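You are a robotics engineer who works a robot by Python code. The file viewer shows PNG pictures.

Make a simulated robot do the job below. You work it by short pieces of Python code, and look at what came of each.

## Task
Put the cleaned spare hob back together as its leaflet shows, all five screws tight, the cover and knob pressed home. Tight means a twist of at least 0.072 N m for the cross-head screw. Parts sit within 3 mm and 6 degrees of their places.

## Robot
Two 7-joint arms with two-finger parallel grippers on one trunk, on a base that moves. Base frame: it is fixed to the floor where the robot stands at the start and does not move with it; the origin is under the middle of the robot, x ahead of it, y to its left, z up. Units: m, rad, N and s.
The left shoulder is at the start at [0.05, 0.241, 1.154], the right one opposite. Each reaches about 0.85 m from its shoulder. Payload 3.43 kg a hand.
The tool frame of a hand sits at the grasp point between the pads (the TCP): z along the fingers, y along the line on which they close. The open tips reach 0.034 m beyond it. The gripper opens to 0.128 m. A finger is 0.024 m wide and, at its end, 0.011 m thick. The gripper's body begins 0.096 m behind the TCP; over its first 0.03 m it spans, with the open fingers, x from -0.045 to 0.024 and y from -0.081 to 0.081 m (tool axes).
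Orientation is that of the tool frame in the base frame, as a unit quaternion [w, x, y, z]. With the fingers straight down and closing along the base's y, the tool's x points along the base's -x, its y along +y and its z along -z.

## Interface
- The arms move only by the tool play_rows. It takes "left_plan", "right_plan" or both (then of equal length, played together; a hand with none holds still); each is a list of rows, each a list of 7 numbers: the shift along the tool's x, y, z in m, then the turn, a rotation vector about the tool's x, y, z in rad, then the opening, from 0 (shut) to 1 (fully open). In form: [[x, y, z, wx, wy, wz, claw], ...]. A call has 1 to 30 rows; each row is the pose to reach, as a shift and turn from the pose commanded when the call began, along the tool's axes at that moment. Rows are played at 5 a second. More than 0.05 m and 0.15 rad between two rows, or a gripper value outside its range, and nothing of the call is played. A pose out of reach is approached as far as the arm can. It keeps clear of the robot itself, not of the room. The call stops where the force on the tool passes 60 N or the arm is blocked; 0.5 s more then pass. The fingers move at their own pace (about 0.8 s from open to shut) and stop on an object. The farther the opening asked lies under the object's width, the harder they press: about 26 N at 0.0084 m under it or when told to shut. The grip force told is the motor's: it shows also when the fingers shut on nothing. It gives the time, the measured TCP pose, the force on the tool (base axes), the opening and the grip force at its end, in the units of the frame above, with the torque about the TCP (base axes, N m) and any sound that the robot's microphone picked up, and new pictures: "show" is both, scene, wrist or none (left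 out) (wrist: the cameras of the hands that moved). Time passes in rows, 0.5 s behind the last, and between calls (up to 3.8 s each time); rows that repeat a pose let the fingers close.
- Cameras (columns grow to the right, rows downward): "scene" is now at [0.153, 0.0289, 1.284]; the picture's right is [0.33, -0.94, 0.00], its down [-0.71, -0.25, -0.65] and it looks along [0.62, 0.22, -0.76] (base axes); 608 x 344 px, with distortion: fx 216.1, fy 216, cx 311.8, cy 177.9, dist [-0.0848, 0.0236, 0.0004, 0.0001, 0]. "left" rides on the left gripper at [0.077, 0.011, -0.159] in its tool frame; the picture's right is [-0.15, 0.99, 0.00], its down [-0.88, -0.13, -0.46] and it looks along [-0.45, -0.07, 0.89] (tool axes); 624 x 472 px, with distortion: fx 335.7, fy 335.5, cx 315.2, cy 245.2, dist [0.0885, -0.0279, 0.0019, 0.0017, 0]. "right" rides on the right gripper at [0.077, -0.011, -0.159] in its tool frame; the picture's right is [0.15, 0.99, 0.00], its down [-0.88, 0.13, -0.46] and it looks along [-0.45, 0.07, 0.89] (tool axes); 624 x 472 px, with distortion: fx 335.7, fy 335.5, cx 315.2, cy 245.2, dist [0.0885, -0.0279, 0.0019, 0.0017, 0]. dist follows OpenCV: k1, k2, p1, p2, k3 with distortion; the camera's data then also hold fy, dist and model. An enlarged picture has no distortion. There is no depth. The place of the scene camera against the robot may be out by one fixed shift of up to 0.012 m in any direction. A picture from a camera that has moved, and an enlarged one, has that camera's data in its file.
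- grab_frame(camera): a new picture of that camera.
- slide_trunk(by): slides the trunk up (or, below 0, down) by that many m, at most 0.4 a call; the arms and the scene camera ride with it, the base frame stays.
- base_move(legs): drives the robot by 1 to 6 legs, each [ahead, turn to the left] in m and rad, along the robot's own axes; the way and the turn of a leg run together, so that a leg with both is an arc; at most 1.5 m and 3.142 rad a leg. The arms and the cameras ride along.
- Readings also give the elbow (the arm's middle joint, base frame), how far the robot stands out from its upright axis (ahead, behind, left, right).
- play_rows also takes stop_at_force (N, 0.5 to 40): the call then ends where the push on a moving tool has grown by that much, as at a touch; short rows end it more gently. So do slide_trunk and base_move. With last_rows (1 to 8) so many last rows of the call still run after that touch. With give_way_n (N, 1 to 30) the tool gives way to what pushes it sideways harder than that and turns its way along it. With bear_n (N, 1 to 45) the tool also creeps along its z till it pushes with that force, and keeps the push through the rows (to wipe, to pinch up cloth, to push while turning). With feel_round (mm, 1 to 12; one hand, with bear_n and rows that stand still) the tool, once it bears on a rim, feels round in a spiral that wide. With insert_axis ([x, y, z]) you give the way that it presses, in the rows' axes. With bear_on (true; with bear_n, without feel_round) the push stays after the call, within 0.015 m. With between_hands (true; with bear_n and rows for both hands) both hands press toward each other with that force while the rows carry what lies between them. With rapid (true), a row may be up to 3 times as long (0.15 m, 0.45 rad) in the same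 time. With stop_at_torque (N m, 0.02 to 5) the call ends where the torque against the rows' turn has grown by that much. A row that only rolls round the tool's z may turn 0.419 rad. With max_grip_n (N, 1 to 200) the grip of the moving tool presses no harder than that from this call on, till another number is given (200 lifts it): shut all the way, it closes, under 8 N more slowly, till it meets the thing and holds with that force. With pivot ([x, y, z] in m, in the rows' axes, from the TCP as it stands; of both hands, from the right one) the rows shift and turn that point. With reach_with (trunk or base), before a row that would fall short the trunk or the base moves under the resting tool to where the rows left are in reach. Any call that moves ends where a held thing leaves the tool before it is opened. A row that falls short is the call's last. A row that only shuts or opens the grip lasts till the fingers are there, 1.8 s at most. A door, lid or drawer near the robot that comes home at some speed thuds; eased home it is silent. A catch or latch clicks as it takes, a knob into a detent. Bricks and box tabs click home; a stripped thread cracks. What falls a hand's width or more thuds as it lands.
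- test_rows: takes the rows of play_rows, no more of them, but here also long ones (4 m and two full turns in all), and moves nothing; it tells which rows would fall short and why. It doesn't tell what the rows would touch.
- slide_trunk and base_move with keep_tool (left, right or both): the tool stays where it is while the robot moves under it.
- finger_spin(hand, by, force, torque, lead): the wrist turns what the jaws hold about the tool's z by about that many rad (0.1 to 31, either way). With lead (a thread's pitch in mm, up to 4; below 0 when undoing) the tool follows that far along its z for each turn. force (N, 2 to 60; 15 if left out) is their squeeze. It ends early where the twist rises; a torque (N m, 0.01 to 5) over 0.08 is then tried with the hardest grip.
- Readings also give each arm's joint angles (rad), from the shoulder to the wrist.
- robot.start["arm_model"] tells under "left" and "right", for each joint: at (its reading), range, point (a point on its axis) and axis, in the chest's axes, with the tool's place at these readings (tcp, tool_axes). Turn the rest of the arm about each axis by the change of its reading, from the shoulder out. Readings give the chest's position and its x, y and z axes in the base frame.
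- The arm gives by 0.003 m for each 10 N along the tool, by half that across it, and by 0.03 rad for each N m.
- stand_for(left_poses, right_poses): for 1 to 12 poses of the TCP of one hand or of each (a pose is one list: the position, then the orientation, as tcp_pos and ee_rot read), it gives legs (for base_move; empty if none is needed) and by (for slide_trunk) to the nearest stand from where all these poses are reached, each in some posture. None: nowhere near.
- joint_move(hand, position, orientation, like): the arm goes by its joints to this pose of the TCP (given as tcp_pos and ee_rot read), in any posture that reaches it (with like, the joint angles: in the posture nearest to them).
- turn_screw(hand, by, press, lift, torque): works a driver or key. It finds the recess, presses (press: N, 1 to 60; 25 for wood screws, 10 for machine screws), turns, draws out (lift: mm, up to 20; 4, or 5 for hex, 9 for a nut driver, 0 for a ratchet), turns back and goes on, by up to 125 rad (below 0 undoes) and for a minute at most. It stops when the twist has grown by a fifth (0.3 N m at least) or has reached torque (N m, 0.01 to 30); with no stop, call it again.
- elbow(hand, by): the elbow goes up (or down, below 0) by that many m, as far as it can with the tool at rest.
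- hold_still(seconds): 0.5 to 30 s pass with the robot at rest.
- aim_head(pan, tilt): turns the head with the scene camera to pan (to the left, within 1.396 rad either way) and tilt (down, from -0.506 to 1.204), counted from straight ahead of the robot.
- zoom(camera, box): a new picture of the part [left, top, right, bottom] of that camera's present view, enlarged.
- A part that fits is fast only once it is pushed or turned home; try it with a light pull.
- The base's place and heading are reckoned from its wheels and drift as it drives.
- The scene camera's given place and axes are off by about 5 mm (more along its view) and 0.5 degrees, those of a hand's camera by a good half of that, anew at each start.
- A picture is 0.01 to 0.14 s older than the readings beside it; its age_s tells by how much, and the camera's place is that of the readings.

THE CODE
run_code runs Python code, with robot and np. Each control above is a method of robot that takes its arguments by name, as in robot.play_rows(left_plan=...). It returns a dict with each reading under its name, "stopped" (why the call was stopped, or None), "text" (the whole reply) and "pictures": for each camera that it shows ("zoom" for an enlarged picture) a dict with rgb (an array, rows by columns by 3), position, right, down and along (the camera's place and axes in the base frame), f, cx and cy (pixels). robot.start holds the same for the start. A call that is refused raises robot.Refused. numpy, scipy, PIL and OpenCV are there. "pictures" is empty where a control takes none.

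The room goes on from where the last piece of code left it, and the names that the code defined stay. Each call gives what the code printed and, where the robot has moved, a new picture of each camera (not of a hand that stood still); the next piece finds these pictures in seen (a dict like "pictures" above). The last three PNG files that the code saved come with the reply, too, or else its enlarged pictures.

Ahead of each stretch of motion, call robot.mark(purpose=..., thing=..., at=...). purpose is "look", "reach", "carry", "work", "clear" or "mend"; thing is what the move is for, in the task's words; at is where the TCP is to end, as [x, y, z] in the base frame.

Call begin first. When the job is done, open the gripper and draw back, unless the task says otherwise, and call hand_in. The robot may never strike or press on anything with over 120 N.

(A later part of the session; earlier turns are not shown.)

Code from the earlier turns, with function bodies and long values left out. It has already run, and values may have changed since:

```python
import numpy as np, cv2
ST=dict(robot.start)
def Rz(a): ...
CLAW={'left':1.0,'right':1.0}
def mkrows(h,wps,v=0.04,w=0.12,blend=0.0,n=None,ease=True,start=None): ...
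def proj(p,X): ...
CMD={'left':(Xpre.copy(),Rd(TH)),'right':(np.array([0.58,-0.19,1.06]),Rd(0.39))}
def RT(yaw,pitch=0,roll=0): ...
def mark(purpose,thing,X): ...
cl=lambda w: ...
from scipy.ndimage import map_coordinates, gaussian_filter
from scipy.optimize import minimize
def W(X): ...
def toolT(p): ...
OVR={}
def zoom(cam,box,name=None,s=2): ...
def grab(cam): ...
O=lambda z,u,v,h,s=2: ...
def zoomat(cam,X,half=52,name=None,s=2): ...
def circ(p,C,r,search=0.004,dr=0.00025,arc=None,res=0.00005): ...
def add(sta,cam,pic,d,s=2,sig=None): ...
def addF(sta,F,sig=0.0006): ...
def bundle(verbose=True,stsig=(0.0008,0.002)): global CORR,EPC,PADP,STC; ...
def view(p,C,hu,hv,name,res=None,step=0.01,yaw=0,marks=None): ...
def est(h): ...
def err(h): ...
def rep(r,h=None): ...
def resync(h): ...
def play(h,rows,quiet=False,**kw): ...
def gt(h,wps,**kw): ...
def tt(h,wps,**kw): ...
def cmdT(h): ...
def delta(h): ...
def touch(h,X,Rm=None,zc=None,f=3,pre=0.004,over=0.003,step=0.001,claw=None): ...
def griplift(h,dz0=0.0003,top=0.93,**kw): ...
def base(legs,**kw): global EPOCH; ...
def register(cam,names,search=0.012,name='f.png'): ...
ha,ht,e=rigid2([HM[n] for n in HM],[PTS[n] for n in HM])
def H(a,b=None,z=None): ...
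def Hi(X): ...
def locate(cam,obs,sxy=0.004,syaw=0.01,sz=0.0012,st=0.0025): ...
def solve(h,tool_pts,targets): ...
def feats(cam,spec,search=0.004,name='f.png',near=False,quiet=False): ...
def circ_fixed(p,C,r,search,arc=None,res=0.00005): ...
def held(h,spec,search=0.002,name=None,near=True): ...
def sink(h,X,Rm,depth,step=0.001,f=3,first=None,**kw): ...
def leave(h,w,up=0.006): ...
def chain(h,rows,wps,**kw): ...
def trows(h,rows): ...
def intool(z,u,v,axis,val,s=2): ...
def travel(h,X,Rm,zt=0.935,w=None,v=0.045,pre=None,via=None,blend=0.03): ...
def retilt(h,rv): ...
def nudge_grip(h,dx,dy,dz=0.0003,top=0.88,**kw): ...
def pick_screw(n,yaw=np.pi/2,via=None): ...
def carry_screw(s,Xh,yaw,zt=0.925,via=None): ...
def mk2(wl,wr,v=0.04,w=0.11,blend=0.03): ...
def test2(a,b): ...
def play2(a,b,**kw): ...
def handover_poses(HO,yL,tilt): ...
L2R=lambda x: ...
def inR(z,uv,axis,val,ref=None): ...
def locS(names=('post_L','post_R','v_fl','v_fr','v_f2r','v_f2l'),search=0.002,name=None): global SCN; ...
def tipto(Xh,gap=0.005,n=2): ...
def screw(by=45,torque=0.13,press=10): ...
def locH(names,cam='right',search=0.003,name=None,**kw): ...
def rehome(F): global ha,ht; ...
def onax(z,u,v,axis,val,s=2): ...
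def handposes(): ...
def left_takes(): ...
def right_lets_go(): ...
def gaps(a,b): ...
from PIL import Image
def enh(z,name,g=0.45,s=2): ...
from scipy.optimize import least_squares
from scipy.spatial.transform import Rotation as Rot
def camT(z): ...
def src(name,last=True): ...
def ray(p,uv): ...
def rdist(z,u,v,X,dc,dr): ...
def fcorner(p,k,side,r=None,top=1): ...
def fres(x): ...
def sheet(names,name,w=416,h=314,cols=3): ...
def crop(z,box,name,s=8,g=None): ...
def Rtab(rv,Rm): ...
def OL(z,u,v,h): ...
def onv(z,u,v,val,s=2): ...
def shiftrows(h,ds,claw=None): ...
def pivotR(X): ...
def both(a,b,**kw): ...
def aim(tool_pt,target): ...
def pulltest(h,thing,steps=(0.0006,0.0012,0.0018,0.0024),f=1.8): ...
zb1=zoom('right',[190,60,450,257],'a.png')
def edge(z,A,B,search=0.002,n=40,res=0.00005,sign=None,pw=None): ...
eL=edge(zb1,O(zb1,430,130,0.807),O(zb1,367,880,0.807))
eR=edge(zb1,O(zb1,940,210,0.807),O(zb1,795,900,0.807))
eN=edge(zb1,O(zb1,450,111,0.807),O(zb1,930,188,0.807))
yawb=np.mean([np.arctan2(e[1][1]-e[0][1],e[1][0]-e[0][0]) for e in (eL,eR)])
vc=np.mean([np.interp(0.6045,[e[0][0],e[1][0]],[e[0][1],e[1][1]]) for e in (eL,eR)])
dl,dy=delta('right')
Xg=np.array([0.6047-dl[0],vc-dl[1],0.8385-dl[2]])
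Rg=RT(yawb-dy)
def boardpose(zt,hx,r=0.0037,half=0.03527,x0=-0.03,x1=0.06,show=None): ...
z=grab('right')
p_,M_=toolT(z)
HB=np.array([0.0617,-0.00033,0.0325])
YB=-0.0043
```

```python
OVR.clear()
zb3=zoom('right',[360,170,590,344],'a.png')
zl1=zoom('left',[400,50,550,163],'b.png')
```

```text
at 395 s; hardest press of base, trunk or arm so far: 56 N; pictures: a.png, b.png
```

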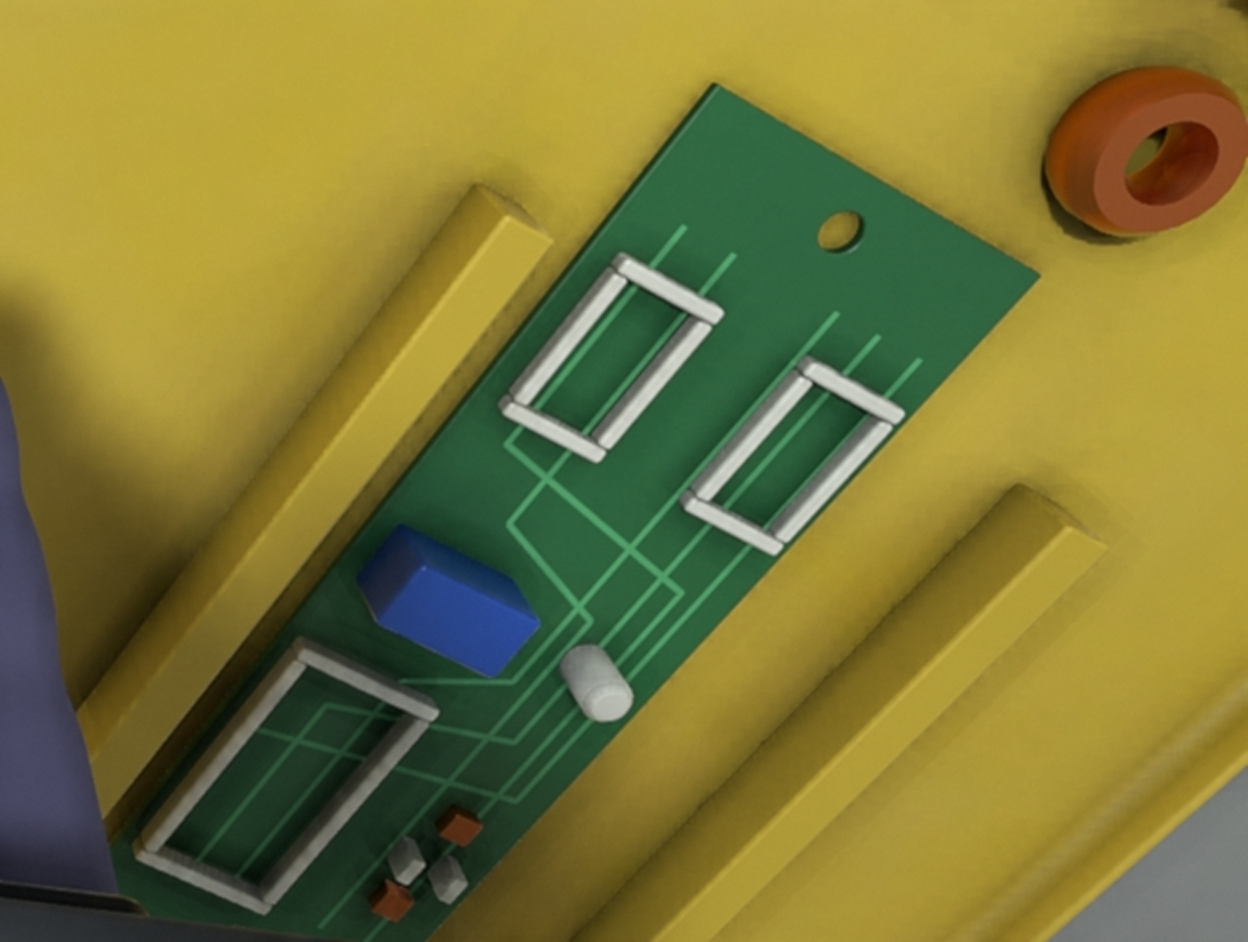

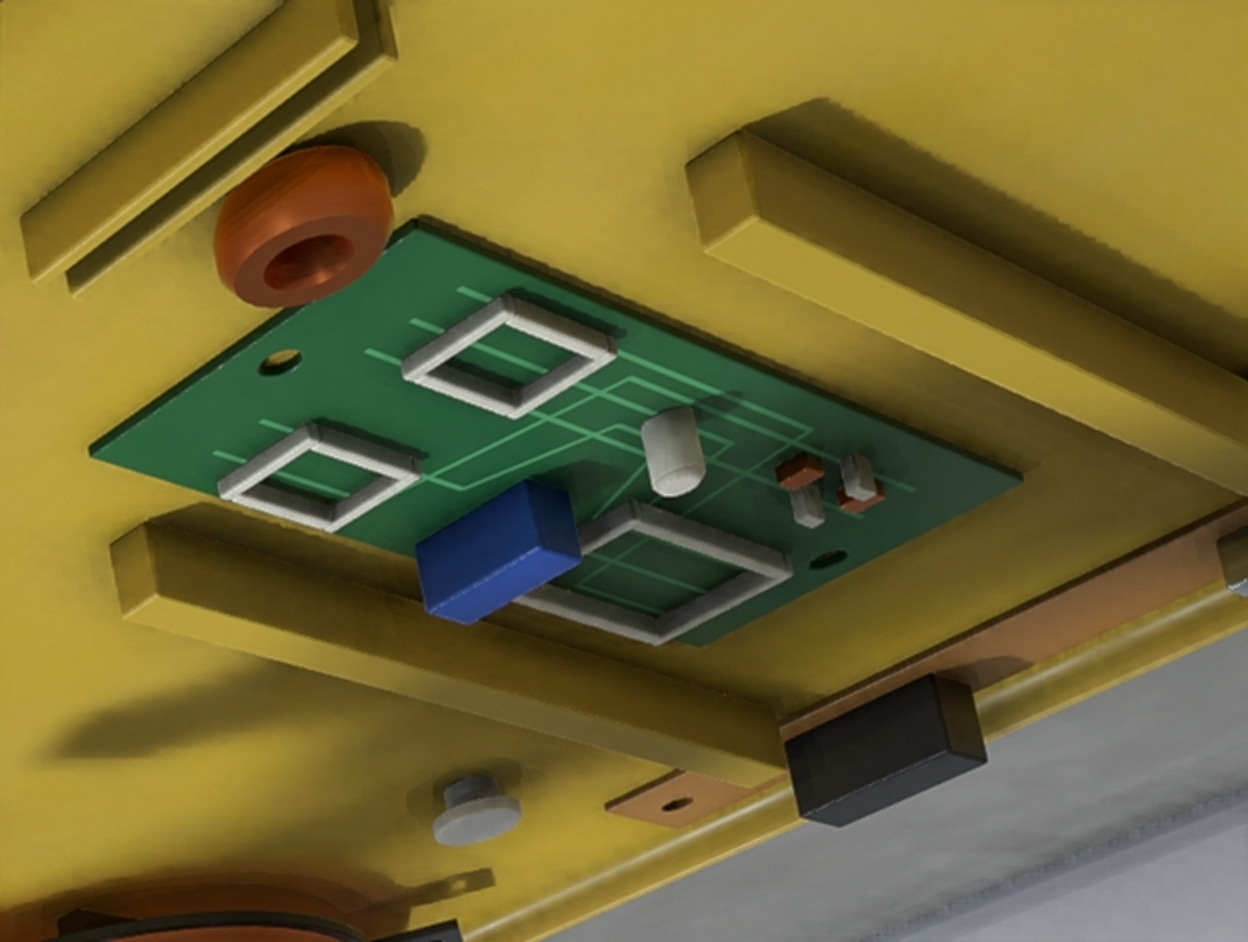

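```python
# board frame: x along the board toward the big frame, y toward the post side, z above the top face
obsB={
 'zb3':(zb3,{'c1':(715,84),'c2':(1041,274),'h':(841,231),'r_nl':(425,566),'r_nr':(540,621),'r_fr':(493,677),'r_fl':(378,622),'rb_nl':(402,524),'rb_fl':(358,577),
        'post':(609,701),'t1':(684,227),'t2':(734,254),'t3':(838,313),'t5':(921,360),'k1':(509,444),'k2':(511,524),'k3':(683,594),
        'A_nl':(622,256),'A_nr':(724,311),'A_fr':(601,463),'A_fl':(502,406),'B_nl':(807,361),'B_nr':(906,413),'B_fr':(778,555),'B_fl':(683,502),
        'G_nl':(303,644),'G_nr':(440,713),'G_fr':(266,914),'G_fl':(138,852),'s1':(462,828),'s2':(394,903),'cl1':(411,868),'cl2':(453,887)}),
 'zl1':(zl1,{'c1':(90,456),'c2':(419,221),'c3':(1022,479),'h':(281,362),'hf':(827,560),'r_nl':(427,612),'r_nr':(541,543),'r_fr':(582,558),'r_fl':(467,624),'rb_nl':(416,548),
        'post':(678,478),'t1':(214,453),'t2':(262,421),'t3':(366,351),'t5':(459,289),'k1':(466,488),
        'A_nl':(219,493),'A_nr':(314,430),'A_fr':(421,472),'A_fl':(331,533),'B_nl':(402,372),'B_nr':(508,304),'B_fr':(619,349),'B_fl':(514,419),
        'G_nr':(637,515),'G_fr':(794,573),'G_fl':(656,645),'s1':(801,476),'cl1':(811,520),'cl2':(862,492)}),
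 'zb1':(zb1,{'c1':(433,109),'c2':(945,190),'h':(680,228),'r_nl':(392,779),'r_nr':(561,793),'r_fr':(551,871),'r_fl':(385,852),'rb_nl':(403,737),
        'post':(704,858),'t1':(497,288),'t2':(572,299),'t3':(731,324),'t5':(861,344),'k1':(463,609),'k2':(522,697),'k3':(758,711),
        'A_nl':(440,347),'A_nr':(590,367),'A_fr':(558,594),'A_fl':(419,573),'B_nl':(723,390),'B_nr':(870,410),'B_fr':(824,632),'B_fl':(686,611),'G_nl':(375,903),'G_nr':(562,926)})}
flat=['c1','c2','c3','h','hf','t1','t2','t3','t5','k1','k2','k3','rb_nl','rb_fl']
names=sorted({n for k in obsB for n in obsB[k][1]})
c1=O(zb3,715,84,0.8067); c2=O(zb3,1041,274,0.8067); yb=np.arctan2(*(c2-c1)[[1,0]])-np.pi/2; hb=O(zb3,841,231,0.8067); print(c1,c2,hb,yb)
pose0={'zb3':(yb,hb+Rz(yb)@[0.088,0,0]),'zl1':(yb,hb+Rz(yb)@[0.088,0,0]),'zb1':(0.0106,np.array([0.6318,0.3243,0.8067]))}
P0={}
for n in names:
    k=[k for k in obsB if n in obsB[k][1]][0]; X=O(obsB[k][0],*obsB[k][1][n],0.8067+(0 if n in flat else 0.005)); P0[n]=Rz(-pose0[k][0])@(X-pose0[k][1])
def bres(x):
    r=[]; Pn={n:x[18+3*i:21+3*i] for i,n in enumerate(names)}
    for j,k in enumerate(obsB):
        z,ob=obsB[k]; d=x[6*j:6*j+6]; Rm=Rot.from_rotvec(d[3:]).as_matrix()@Rz(pose0[k][0])
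        for n,uv in ob.items(): r.extend((proj(z,Rm@Pn[n]+pose0[k][1]+d[:3])*2+0.5-np.array(uv))/2)
        r.extend(d/np.array([0.01,0.01,0.002,0.01,0.01,0.03]))
    for n in flat: r.append(Pn[n][2]/0.00005)
    r.extend((Pn['h'][:2]-[-0.088,0])/0.00005); r.extend((Pn['hf'][:2]-[0.088,0])/0.0002); r.append((Pn['c1'][1]+0.035)/0.0001); r.append((Pn['c2'][1]-0.035)/0.0001); r.append((Pn['c1'][0]-Pn['c2'][0])/0.0001)
    for n in names: r.extend((Pn[n]-P0[n])/0.02)
    return np.array(r)
sb=least_squares(bres,np.r_[np.zeros(18),np.concatenate([P0[n] for n in names])],x_scale=1e-3,loss='soft_l1'); BM={n:sb.x[18+3*i:21+3*i] for i,n in enumerate(names)}
print(sb.cost,(sb.x[:18]*1000).round(1))
for n in names: print(n,(BM[n]*1000).round(1))
Image.new('RGB',(8,8)).save('x.png')
```

```text
[0.5318 0.2771 0.8067] [0.5308 0.3472 0.8067] [0.541  0.3125 0.8067] 0.013928057581315656
79.05905632939923 [ 0.2  1.2 -0.7  9.6 -3.4  1.6  3.  -1.3 -0.9 -0.7 -4.4 -7.1 -0.4 -0.3 -0.7 -9.3 -0.2  0.1]
A_fl [-35.7 -30.7   3.3]
A_fr [-35.6  -9.6   3.3]
A_nl [-68.  -30.8   2.5]
A_nr [-68.2  -9.4   2.5]
B_fl [-35.5   9.4   3.1]
B_fr [-35.4  30.8   2.9]
B_nl [-67.7   9.5   2.3]
B_nr [-68.1  30.7   2.9]
G_fl [ 76.8 -32.9   3.6]
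G_fr [77.6 -2.   3.7]
G_nl [ 20.7 -32.7   2.7]
G_nr [20.7 -1.7  3.6]
c1 [-97.8 -35.   -0. ]
c2 [-97.8  35.   -0. ]
c3 [95.6 35.7 -0. ]
cl1 [53.  14.6  6.4]
cl2 [53.1 24.8  6.2]
h [-88.  -0.  -0.]
hf [88.  0. -0.]
k1 [-30.  -23.4  -0. ]
k2 [-17.2 -13.1  -0. ]
k3 [-20.1  23.8   0. ]
post [ 0.6 18.  11.8]
r_fl [  5.3 -31.   14.4]
r_fr [ 5.3 -5.4 14. ]
r_nl [ -7.9 -30.9  14.6]
r_nr [-8.  -5.5 13.8]
rb_fl [  5.  -30.7  -0. ]
rb_nl [ -7.9 -30.8   0. ]
s1 [41.9 19.8  2.7]
s2 [62.7 18.2  4.6]
t1 [-76.6 -23.9   0. ]
t2 [-76.6 -13.3   0. ]
t3 [-76.5   9.2   0. ]
t5 [-76.5  27.8   0. ]
at 395 s; hardest press of base, trunk or arm so far: 56 N; pictures: x.png
```

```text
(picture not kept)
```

```python
Xb=hb+Rz(yb)@[0.088,0,0]; Xr=Xb+Rz(yb)@[-0.00135,-0.0182,0]; print(Xr)
mark('mend','main board',W([Xr[0],Xr[1],0.846]))
CLAW['right']=cl(ST['right_gripper_width']) if False else CLAW['right']
CMD['right']=(CMD['right'][0],RT(0.35)) if False else CMD['right']
rows=mkrows('right',[(W([Xr[0],Xr[1]-0.008,0.90]),RT(np.pi/2+yb),cl(0.021)),(W([Xr[0],Xr[1],0.866]),None,None)],v=0.04,w=0.13,blend=0.02,start=CMD['right'])
assert trows('right',rows); r=play('right',rows,max_grip_n=200)
print(tt('right',[([0.6,0.0,0.93],RT(2.4)),(H(-0.092,0,0.93),RT(np.pi+ha)),(H(-0.092,0,0.853),None)]))
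F=feats('right',{'h1':(hb,0.0035),'h2':(hb+Rz(yb)@[0.176,0,0],0.0035)},search=0.003,name='f.png')
zb4=zoom('right',[255,150,385,248],'a.png')
```

```text
[0.6279 0.2955 0.8067]
12 rows: every row is in reach
right F [-0.4 -0.5 -0.4] M [-0.01  0.    0.02] w 0.0208 g 1.0
  t 397.9 | hardest press of base, trunk or arm so far: 56 N / stops so far: 1
  right at [0.6283 0.2962 0.8649] ypr [ 1.589 -0.001  0.003] err mm [ 0.4  0.7 -1.1] mrad [-1.  3.  4.] q [ 1.37  0.27 -1.35  1.04  1.32 -1.62 -0.25]
right hand would fall short: row 19, 20, 21 (row 19: joint 7 at its end (1 is at the shoulder); short by 0.029 m and 0.052 rad; another posture of the arm reaches the last pose; with reach_with the robot looks for a place from which the rows are in reach)
{'stopped': None, 'text': 'right hand would fall short: row 19, 20, 21 (row 19: joint 7 at its end (1 is at the shoulder); short by 0.029 m and 0.052 rad; another posture of the arm reaches the last pose; with reach_with the robot looks for a place from which the rows are in reach)', 'right hand would fall short': 'row 19, 20, 21 (row 19: joint 7 at its end (1 is at the shoulder); short by 0.029 m and 0.052 rad; another posture of the arm reaches the last pose; with reach_with the robot looks for a place from which the rows are in reach)', 'pictures': {}}
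  h1         [0.5417 0.3118 0.8067] d=[ 0.62 -0.65] r=3.77 q=6.8
  h2         [0.718  0.3132 0.8067] d=[ 0.94 -1.7 ] r=3.59 q=6.4
at 398 s; hardest press of base, trunk or arm so far: 56 N; pictures: scene, right, f.png, a.png
```

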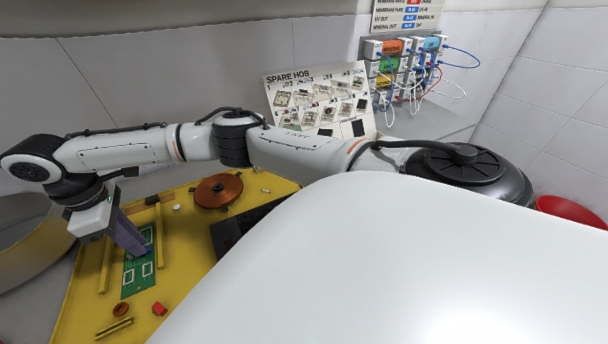

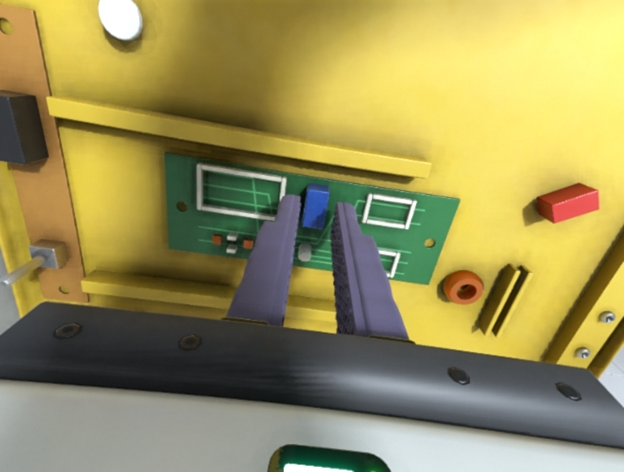

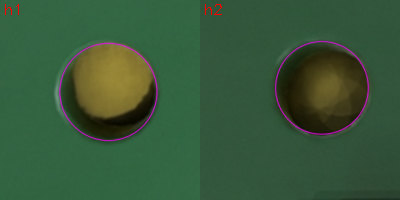

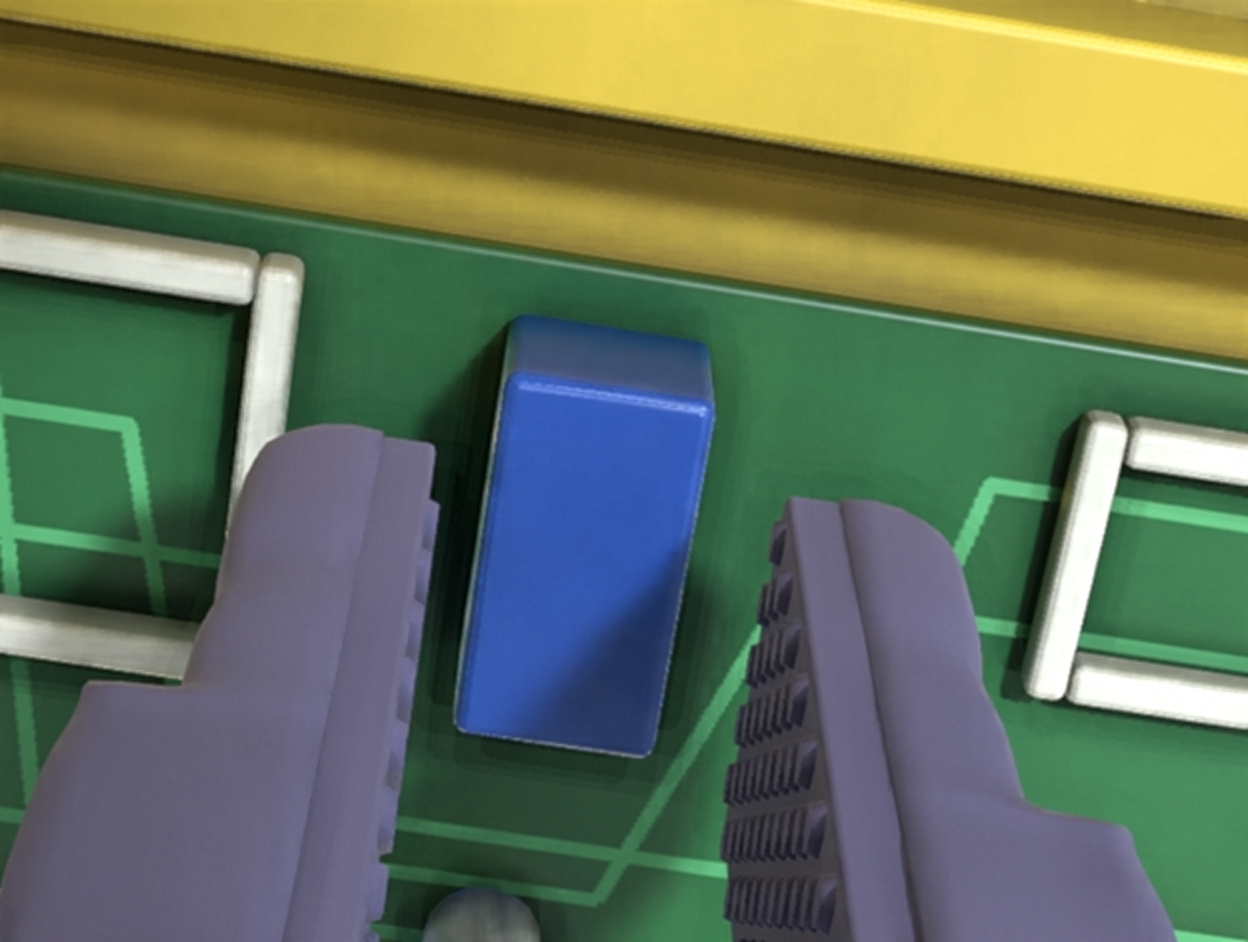

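```python
C=np.mean([O(zb4,u,v,0.8207) for u,v in [(513,374),(714,401),(651,758),(455,730)]],0); d=F['h2'][2]-F['h1'][2]; yb=np.arctan2(d[1],d[0]); print(C,yb)
RELAY=Rz(-yb)@(C-(F['h1'][2]+F['h2'][2])/2); print(RELAY)
rows=mkrows('right',[(W([C[0]+0.001,C[1],0.862]),RT(yb-0.004),cl(0.032))],w=0.145,start=CMD['right'])
assert trows('right',rows); r=play('right',rows)
zb4=zoom('right',[255,150,385,248],'a.png')
```

```text
[0.628  0.2947 0.8207] 0.007945670961533336
[-0.0019 -0.0179  0.014 ]
12 rows: every row is in reach
right F [-0.6  0.1  0.5] M [0.01 0.01 0.  ] w 0.0311 g 0.1
  t 401.0 | hardest press of base, trunk or arm so far: 56 N / stops so far: 1
  right at [0.6293 0.2961 0.8616] ypr [ 0.005 -0.001 -0.001] err mm [ 0.3  1.4 -0.4] mrad [-1.  1.  1.] q [ 1.34  0.27 -1.27  1.04  1.26 -1.66  1.32]
at 401 s; hardest press of base, trunk or arm so far: 56 N; pictures: scene, right, a.png
```

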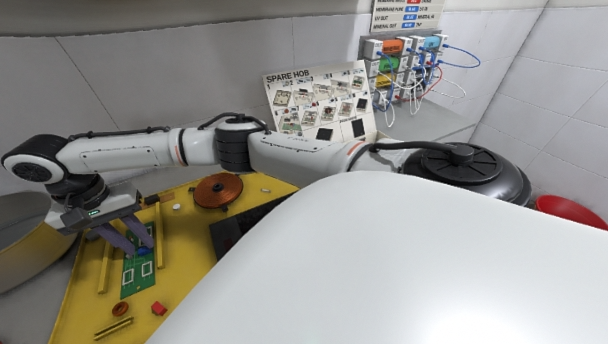

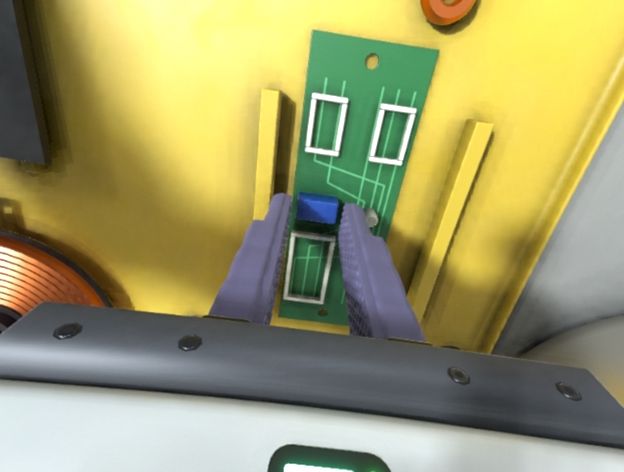

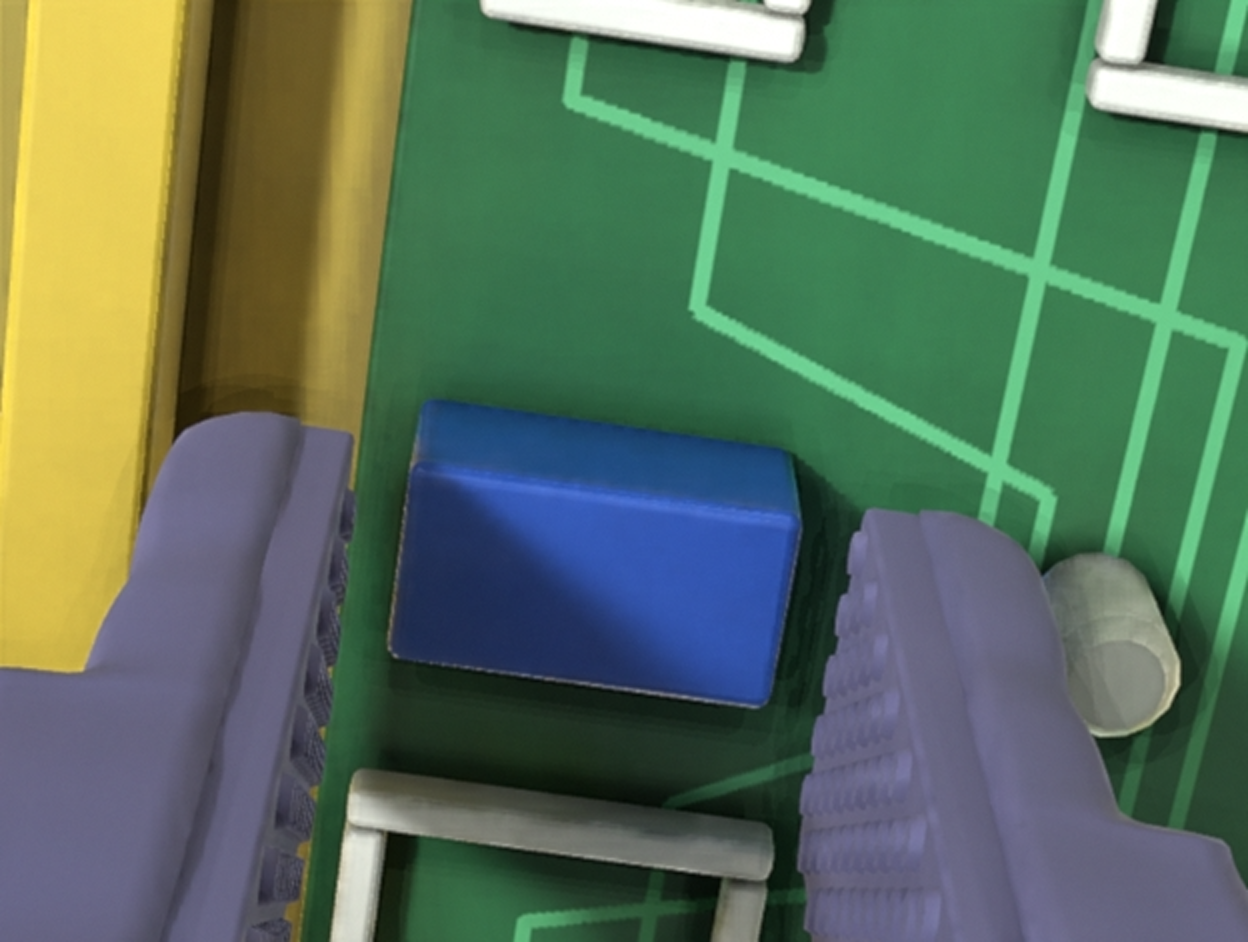

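```python
F=feats('right',{'h1':(F['h1'][2],0.0036),'h2':(F['h2'][2],0.0036)},search=0.002,name=None)
C=np.mean([O(zb4,u,v,0.8207) for u,v in [(412,462),(802,512),(768,708),(390,655)]],0); d=F['h2'][2]-F['h1'][2]; yb=np.arctan2(d[1],d[0]); dl,dy=delta('right'); print(C,yb,dl,dy)
Xg=np.array([C[0]-dl[0],C[1]-dl[1],0.8430-dl[2]])
rows=mkrows('right',[(W(Xg+[0,0,0.011]),RT(yb-dy),None),(W(Xg),None,None)],v=0.007,blend=0.004,start=CMD['right'])
r=play('right',rows,stop_at_force=4)
assert not r['stopped']
mark('carry','main board',W(H(-0.092,0,0.853)))
r=nudge_grip('right',0,0,dz=0.0,top=0.875)
zb4=zoom('right',[255,150,385,248],'a.png')
zl1=zoom('left',[390,50,540,163],'b.png')
```

```text
h1         [0.5415 0.3137 0.8067] d=[-0.12  1.84] r=3.38 q=7.7
  h2         [0.7174 0.3147 0.8067] d=[-0.55  1.49] r=3.59 q=6.8
[0.6274 0.2959 0.8207] 0.005950272197081408 [-0.0004  0.0008  0.    ] 0.0024299212151205497
right F [ 0.3 -0.7 -0.2] M [-0.   -0.01 -0.01] w 0.0318 g 0.1
  t 402.3 | hardest press of base, trunk or arm so far: 56 N / stops so far: 1
  right at [0.628  0.2947 0.8421] ypr [ 0.005 -0.001 -0.001] err mm [ 0.2 -0.4 -0.8] mrad [-1.  1.  2.] q [ 1.3   0.26 -1.28  1.04  1.24 -1.62  1.32]
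right F [-0.3  1.   0.5] M [-0.01  0.    0.02] w 0.0251 g 26.4
  t 404.3 | hardest press of base, trunk or arm so far: 56 N / stops so far: 1
  right at [0.6279 0.2953 0.8741] ypr [ 0.006 -0.    -0.001] err mm [ 0.1  0.2 -0.9] mrad [-1.  0.  2.] q [ 1.35  0.27 -1.25  1.06  1.25 -1.68  1.33]
at 404 s; hardest press of base, trunk or arm so far: 56 N; pictures: scene, right, a.png, b.png
```

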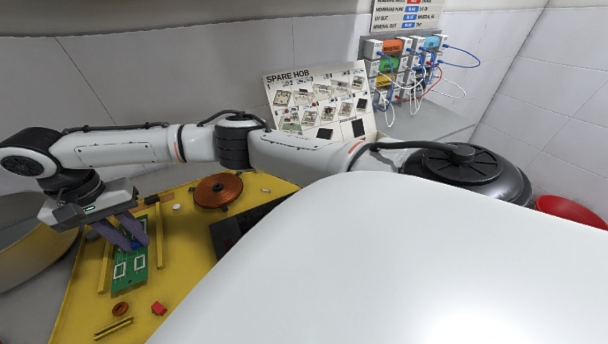

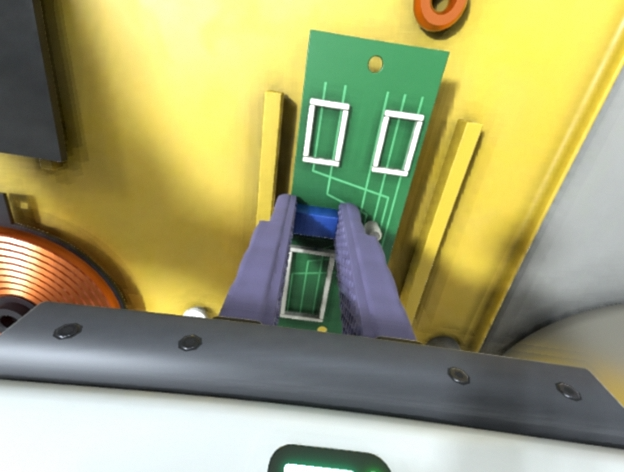

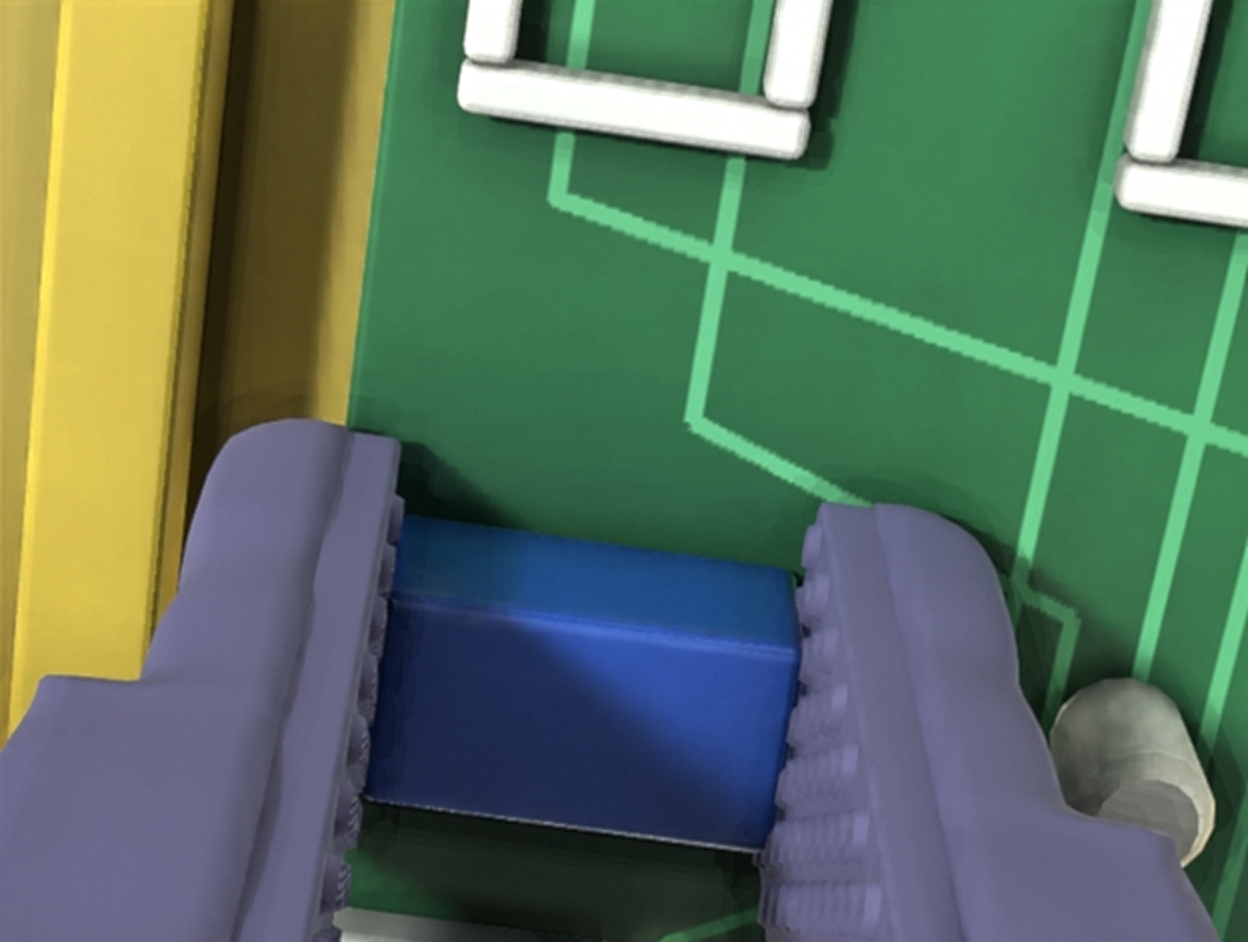

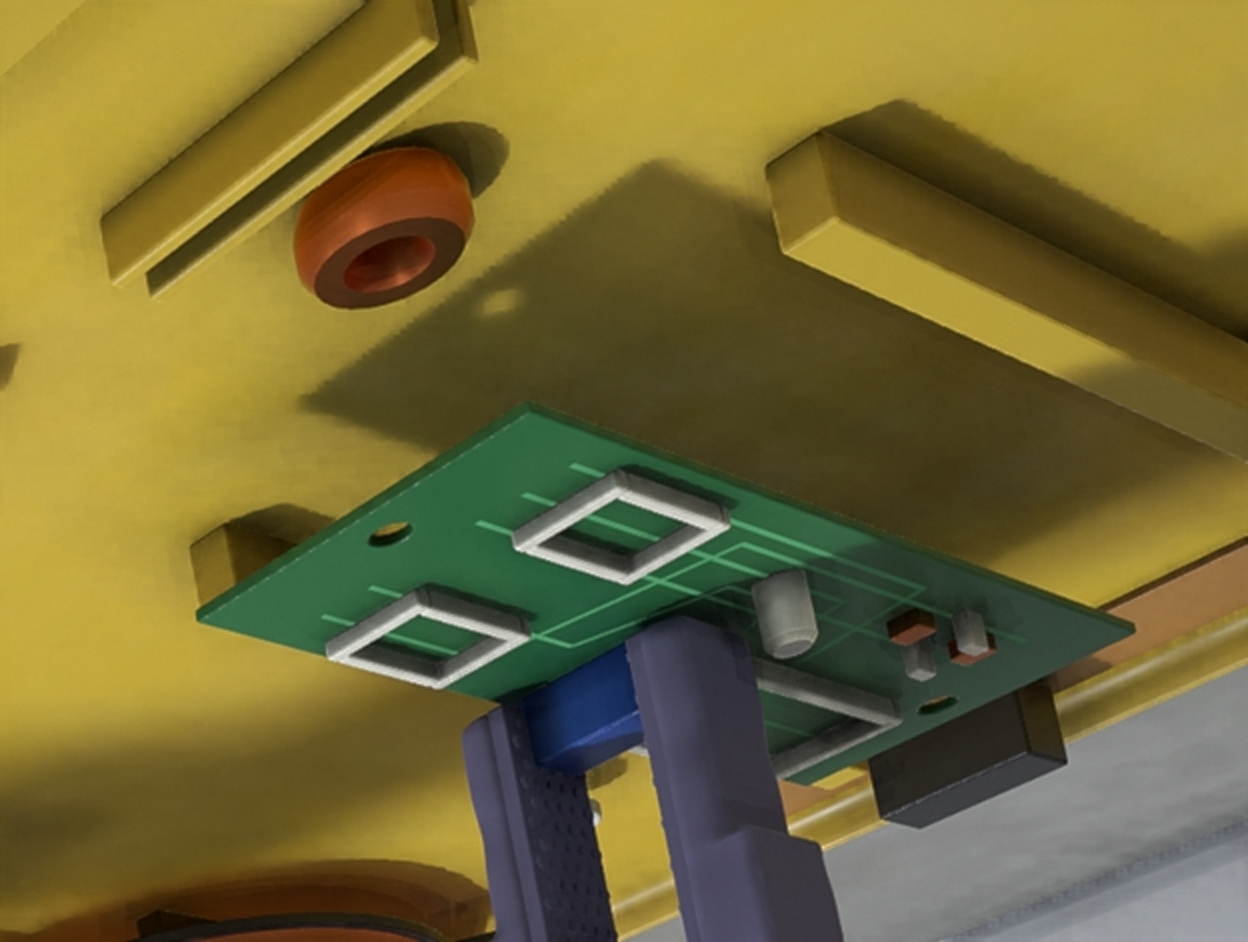

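```python
r=travel('right',H(-0.092,-0.002,0.884),RT(ha+np.pi/2-0.003),zt=0.93)
assert not r['stopped']
F=locH(['post_L','post_R','post_front','v_fl','v_fr','v_f2r','v_f2l'],name='f.png')
zb3=zoom('right',[230,10,480,199],'a.png')
zb5=zoom('right',[250,230,400,344],'b.png')
```

```text
19 rows: every row is in reach
right F [ 0.4  0.2 -0.9] M [-0.   -0.01 -0.02] w 0.0251 g 25.9
  t 408.8 | hardest press of base, trunk or arm so far: 56 N / stops so far: 1
  right at [ 0.5832 -0.416   0.8852] ypr [ 1.639 -0.     0.   ] err mm [ 0.4 -1.3  1.2] mrad [-0.  0.  7.] q [ 1.24  2.15 -1.54  1.62  1.74 -1.31 -1.59]
 post_L [ 0.6 -2. ]; post_R [ 0.4 -1.3]; post_front [ 1.  -1.5]; v_fl [ 0.4 -1.6]; v_fr [ 0.4 -1.5]; v_f2r [ 0.4 -1.4]; v_f2l [-0.9 -3.1] DROP;
  located: shift [-0.63  1.25  0.78 -0.02 -0.19  0.6 ] res [ 0.4  0.4  0.   0.3  0.1  0.2 -0.2 -0.3 -0.  -0.2 -0.3 -0.4]
at 409 s; hardest press of base, trunk or arm so far: 56 N; pictures: scene, right, f.png, a.png, b.png
```

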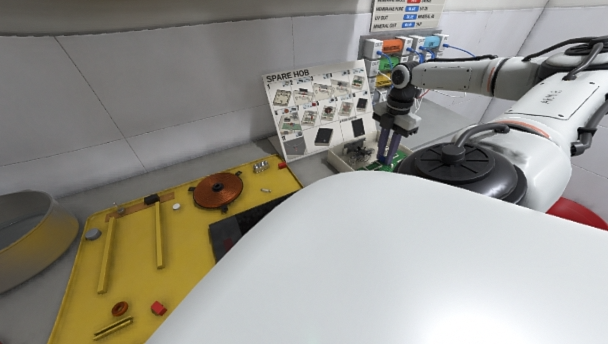

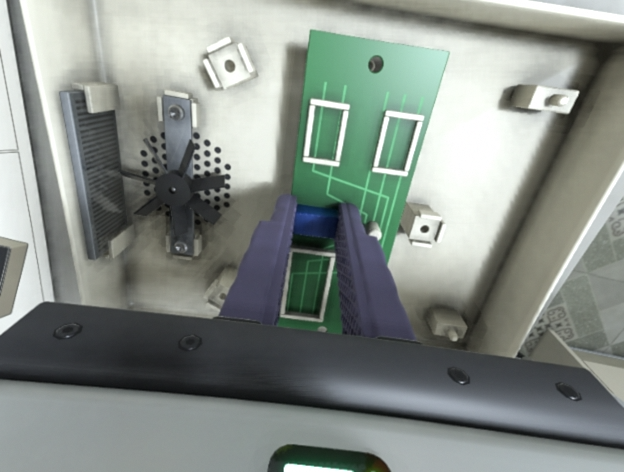

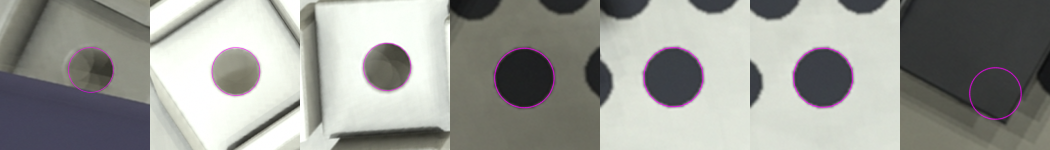

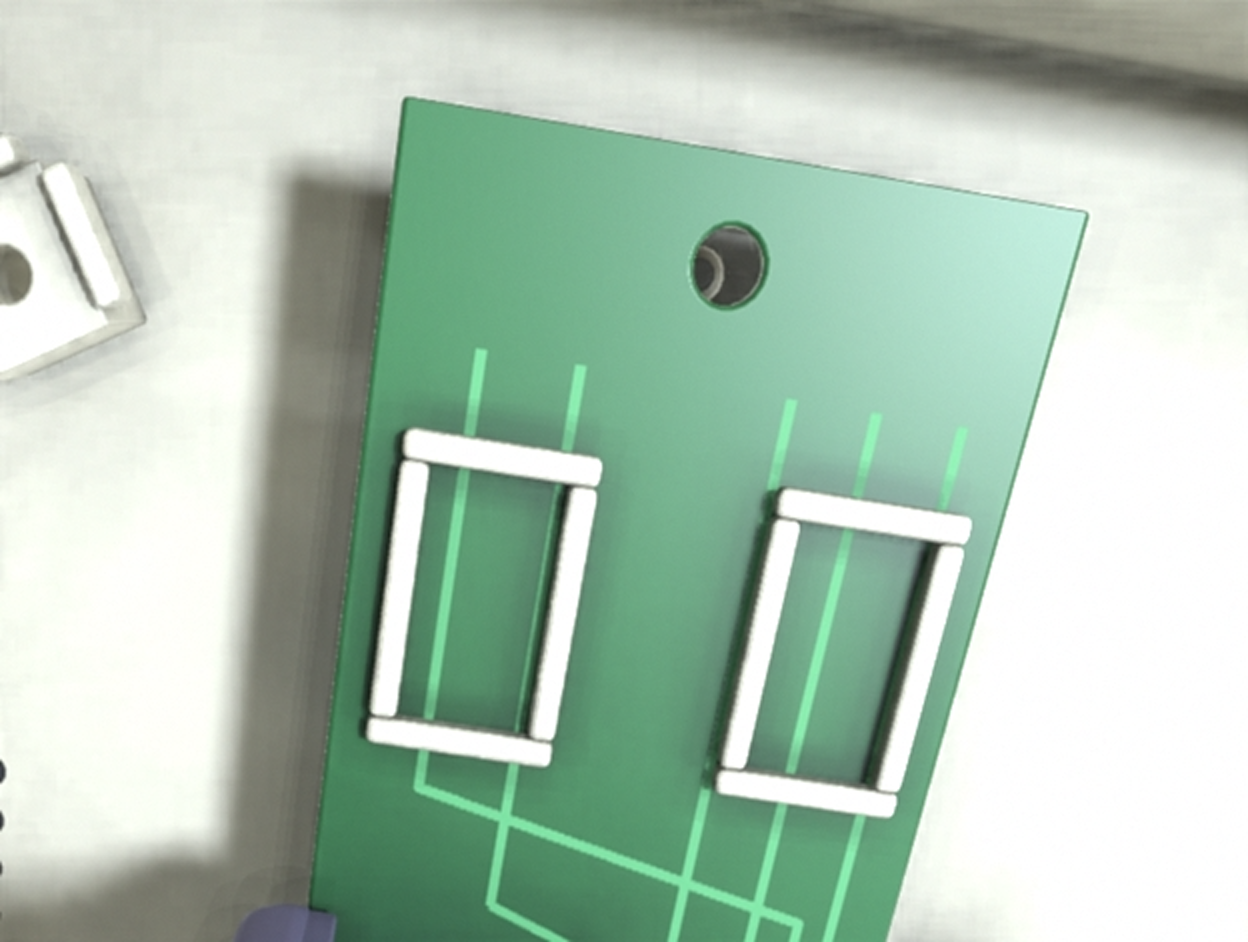

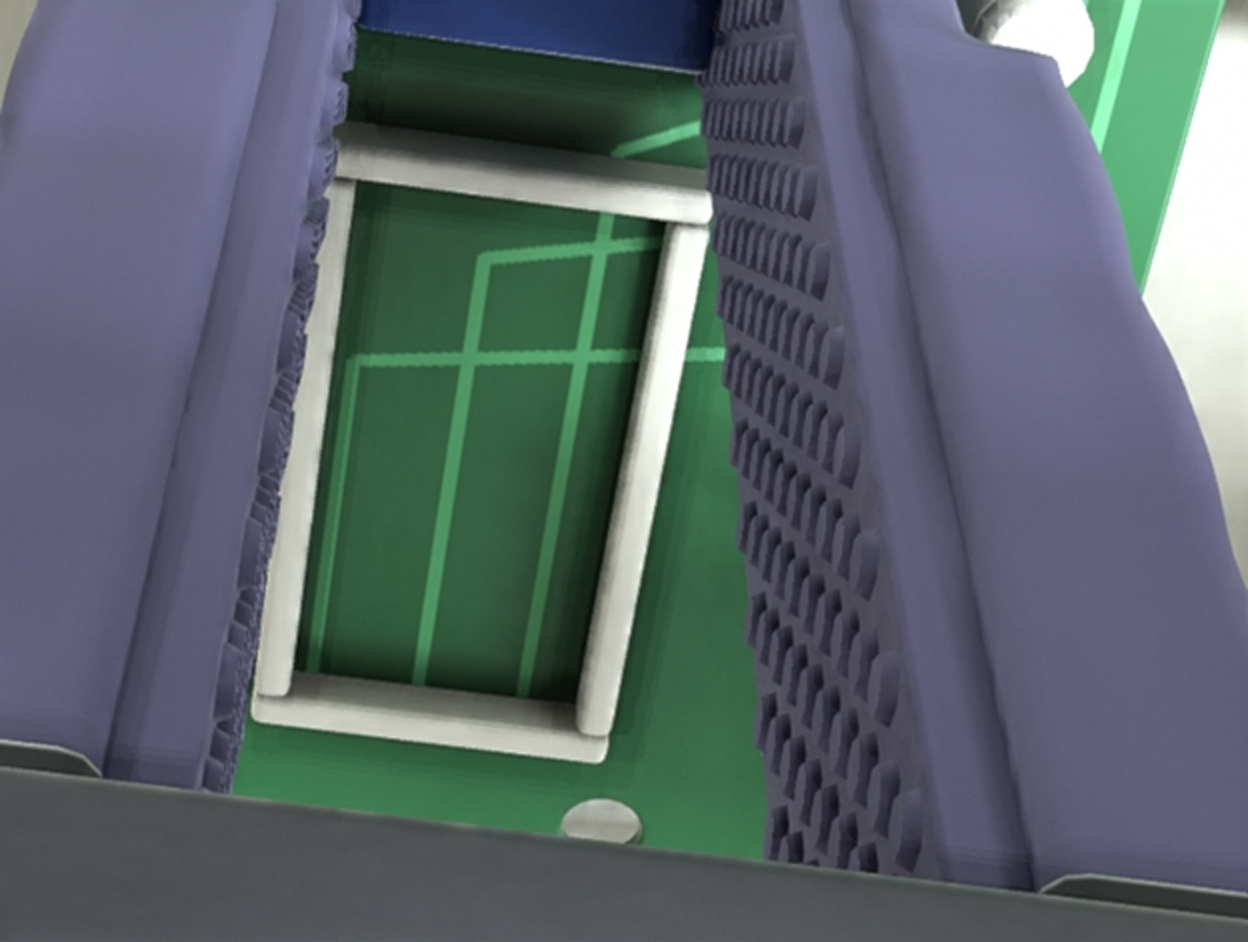

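```python
z=grab('right'); p_,M_=toolT(z); print(p_)
for zt in (0.0345,0.0355,0.0365):
    a=intool(zb3,729,265,2,zt); b=intool(zb5,602,824,2,zt); c1=intool(zb3,405,97,2,zt); c2=intool(zb3,1089,213,2,zt)
    e1=intool(zb3,313,880,2,zt); e2=intool(zb3,900,900,2,zt)
    print(zt,(a*1000).round(2),(b*1000).round(2),round(np.linalg.norm(a-b)*1000,2),'w',round(np.linalg.norm(c1-c2)*1000,2),round((e2-e1)[1]*1000,2),'mid y',((c1+c2)[1]*500).round(2),((e1+e2)[1]*500).round(2))
zp=zoomat('right',H(-0.110,-0.088,0.8225),half=26,name='a.png')
for zz in (0.8225,0.815): print(proj(zp,H(-0.110,-0.088,zz))*2)
zq=zoomat('right',H(-0.214,-0.0843,0.838),half=45,name='b.png')
zq2=zoomat('right',H(-0.214,0.0843,0.838),half=35,name='c.png')
```

```text
[ 0.5826 -0.4154  0.8855]
0.0345 [85.78 17.36 34.5 ] [-88.31  18.01  34.5 ] 174.09 w 68.87 69.24 mid y 17.36 17.87
0.0355 [85.82 17.51 35.5 ] [-89.17  18.16  35.5 ] 174.99 w 69.22 69.59 mid y 17.51 18.01
0.0365 [85.85 17.65 36.5 ] [-90.03  18.31  36.5 ] 175.88 w 69.58 69.95 mid y 17.65 18.16
[624.1458 469.2596]
[584.2239 473.2902]
at 409 s; hardest press of base, trunk or arm so far: 56 N; pictures: a.png, b.png, c.png
```

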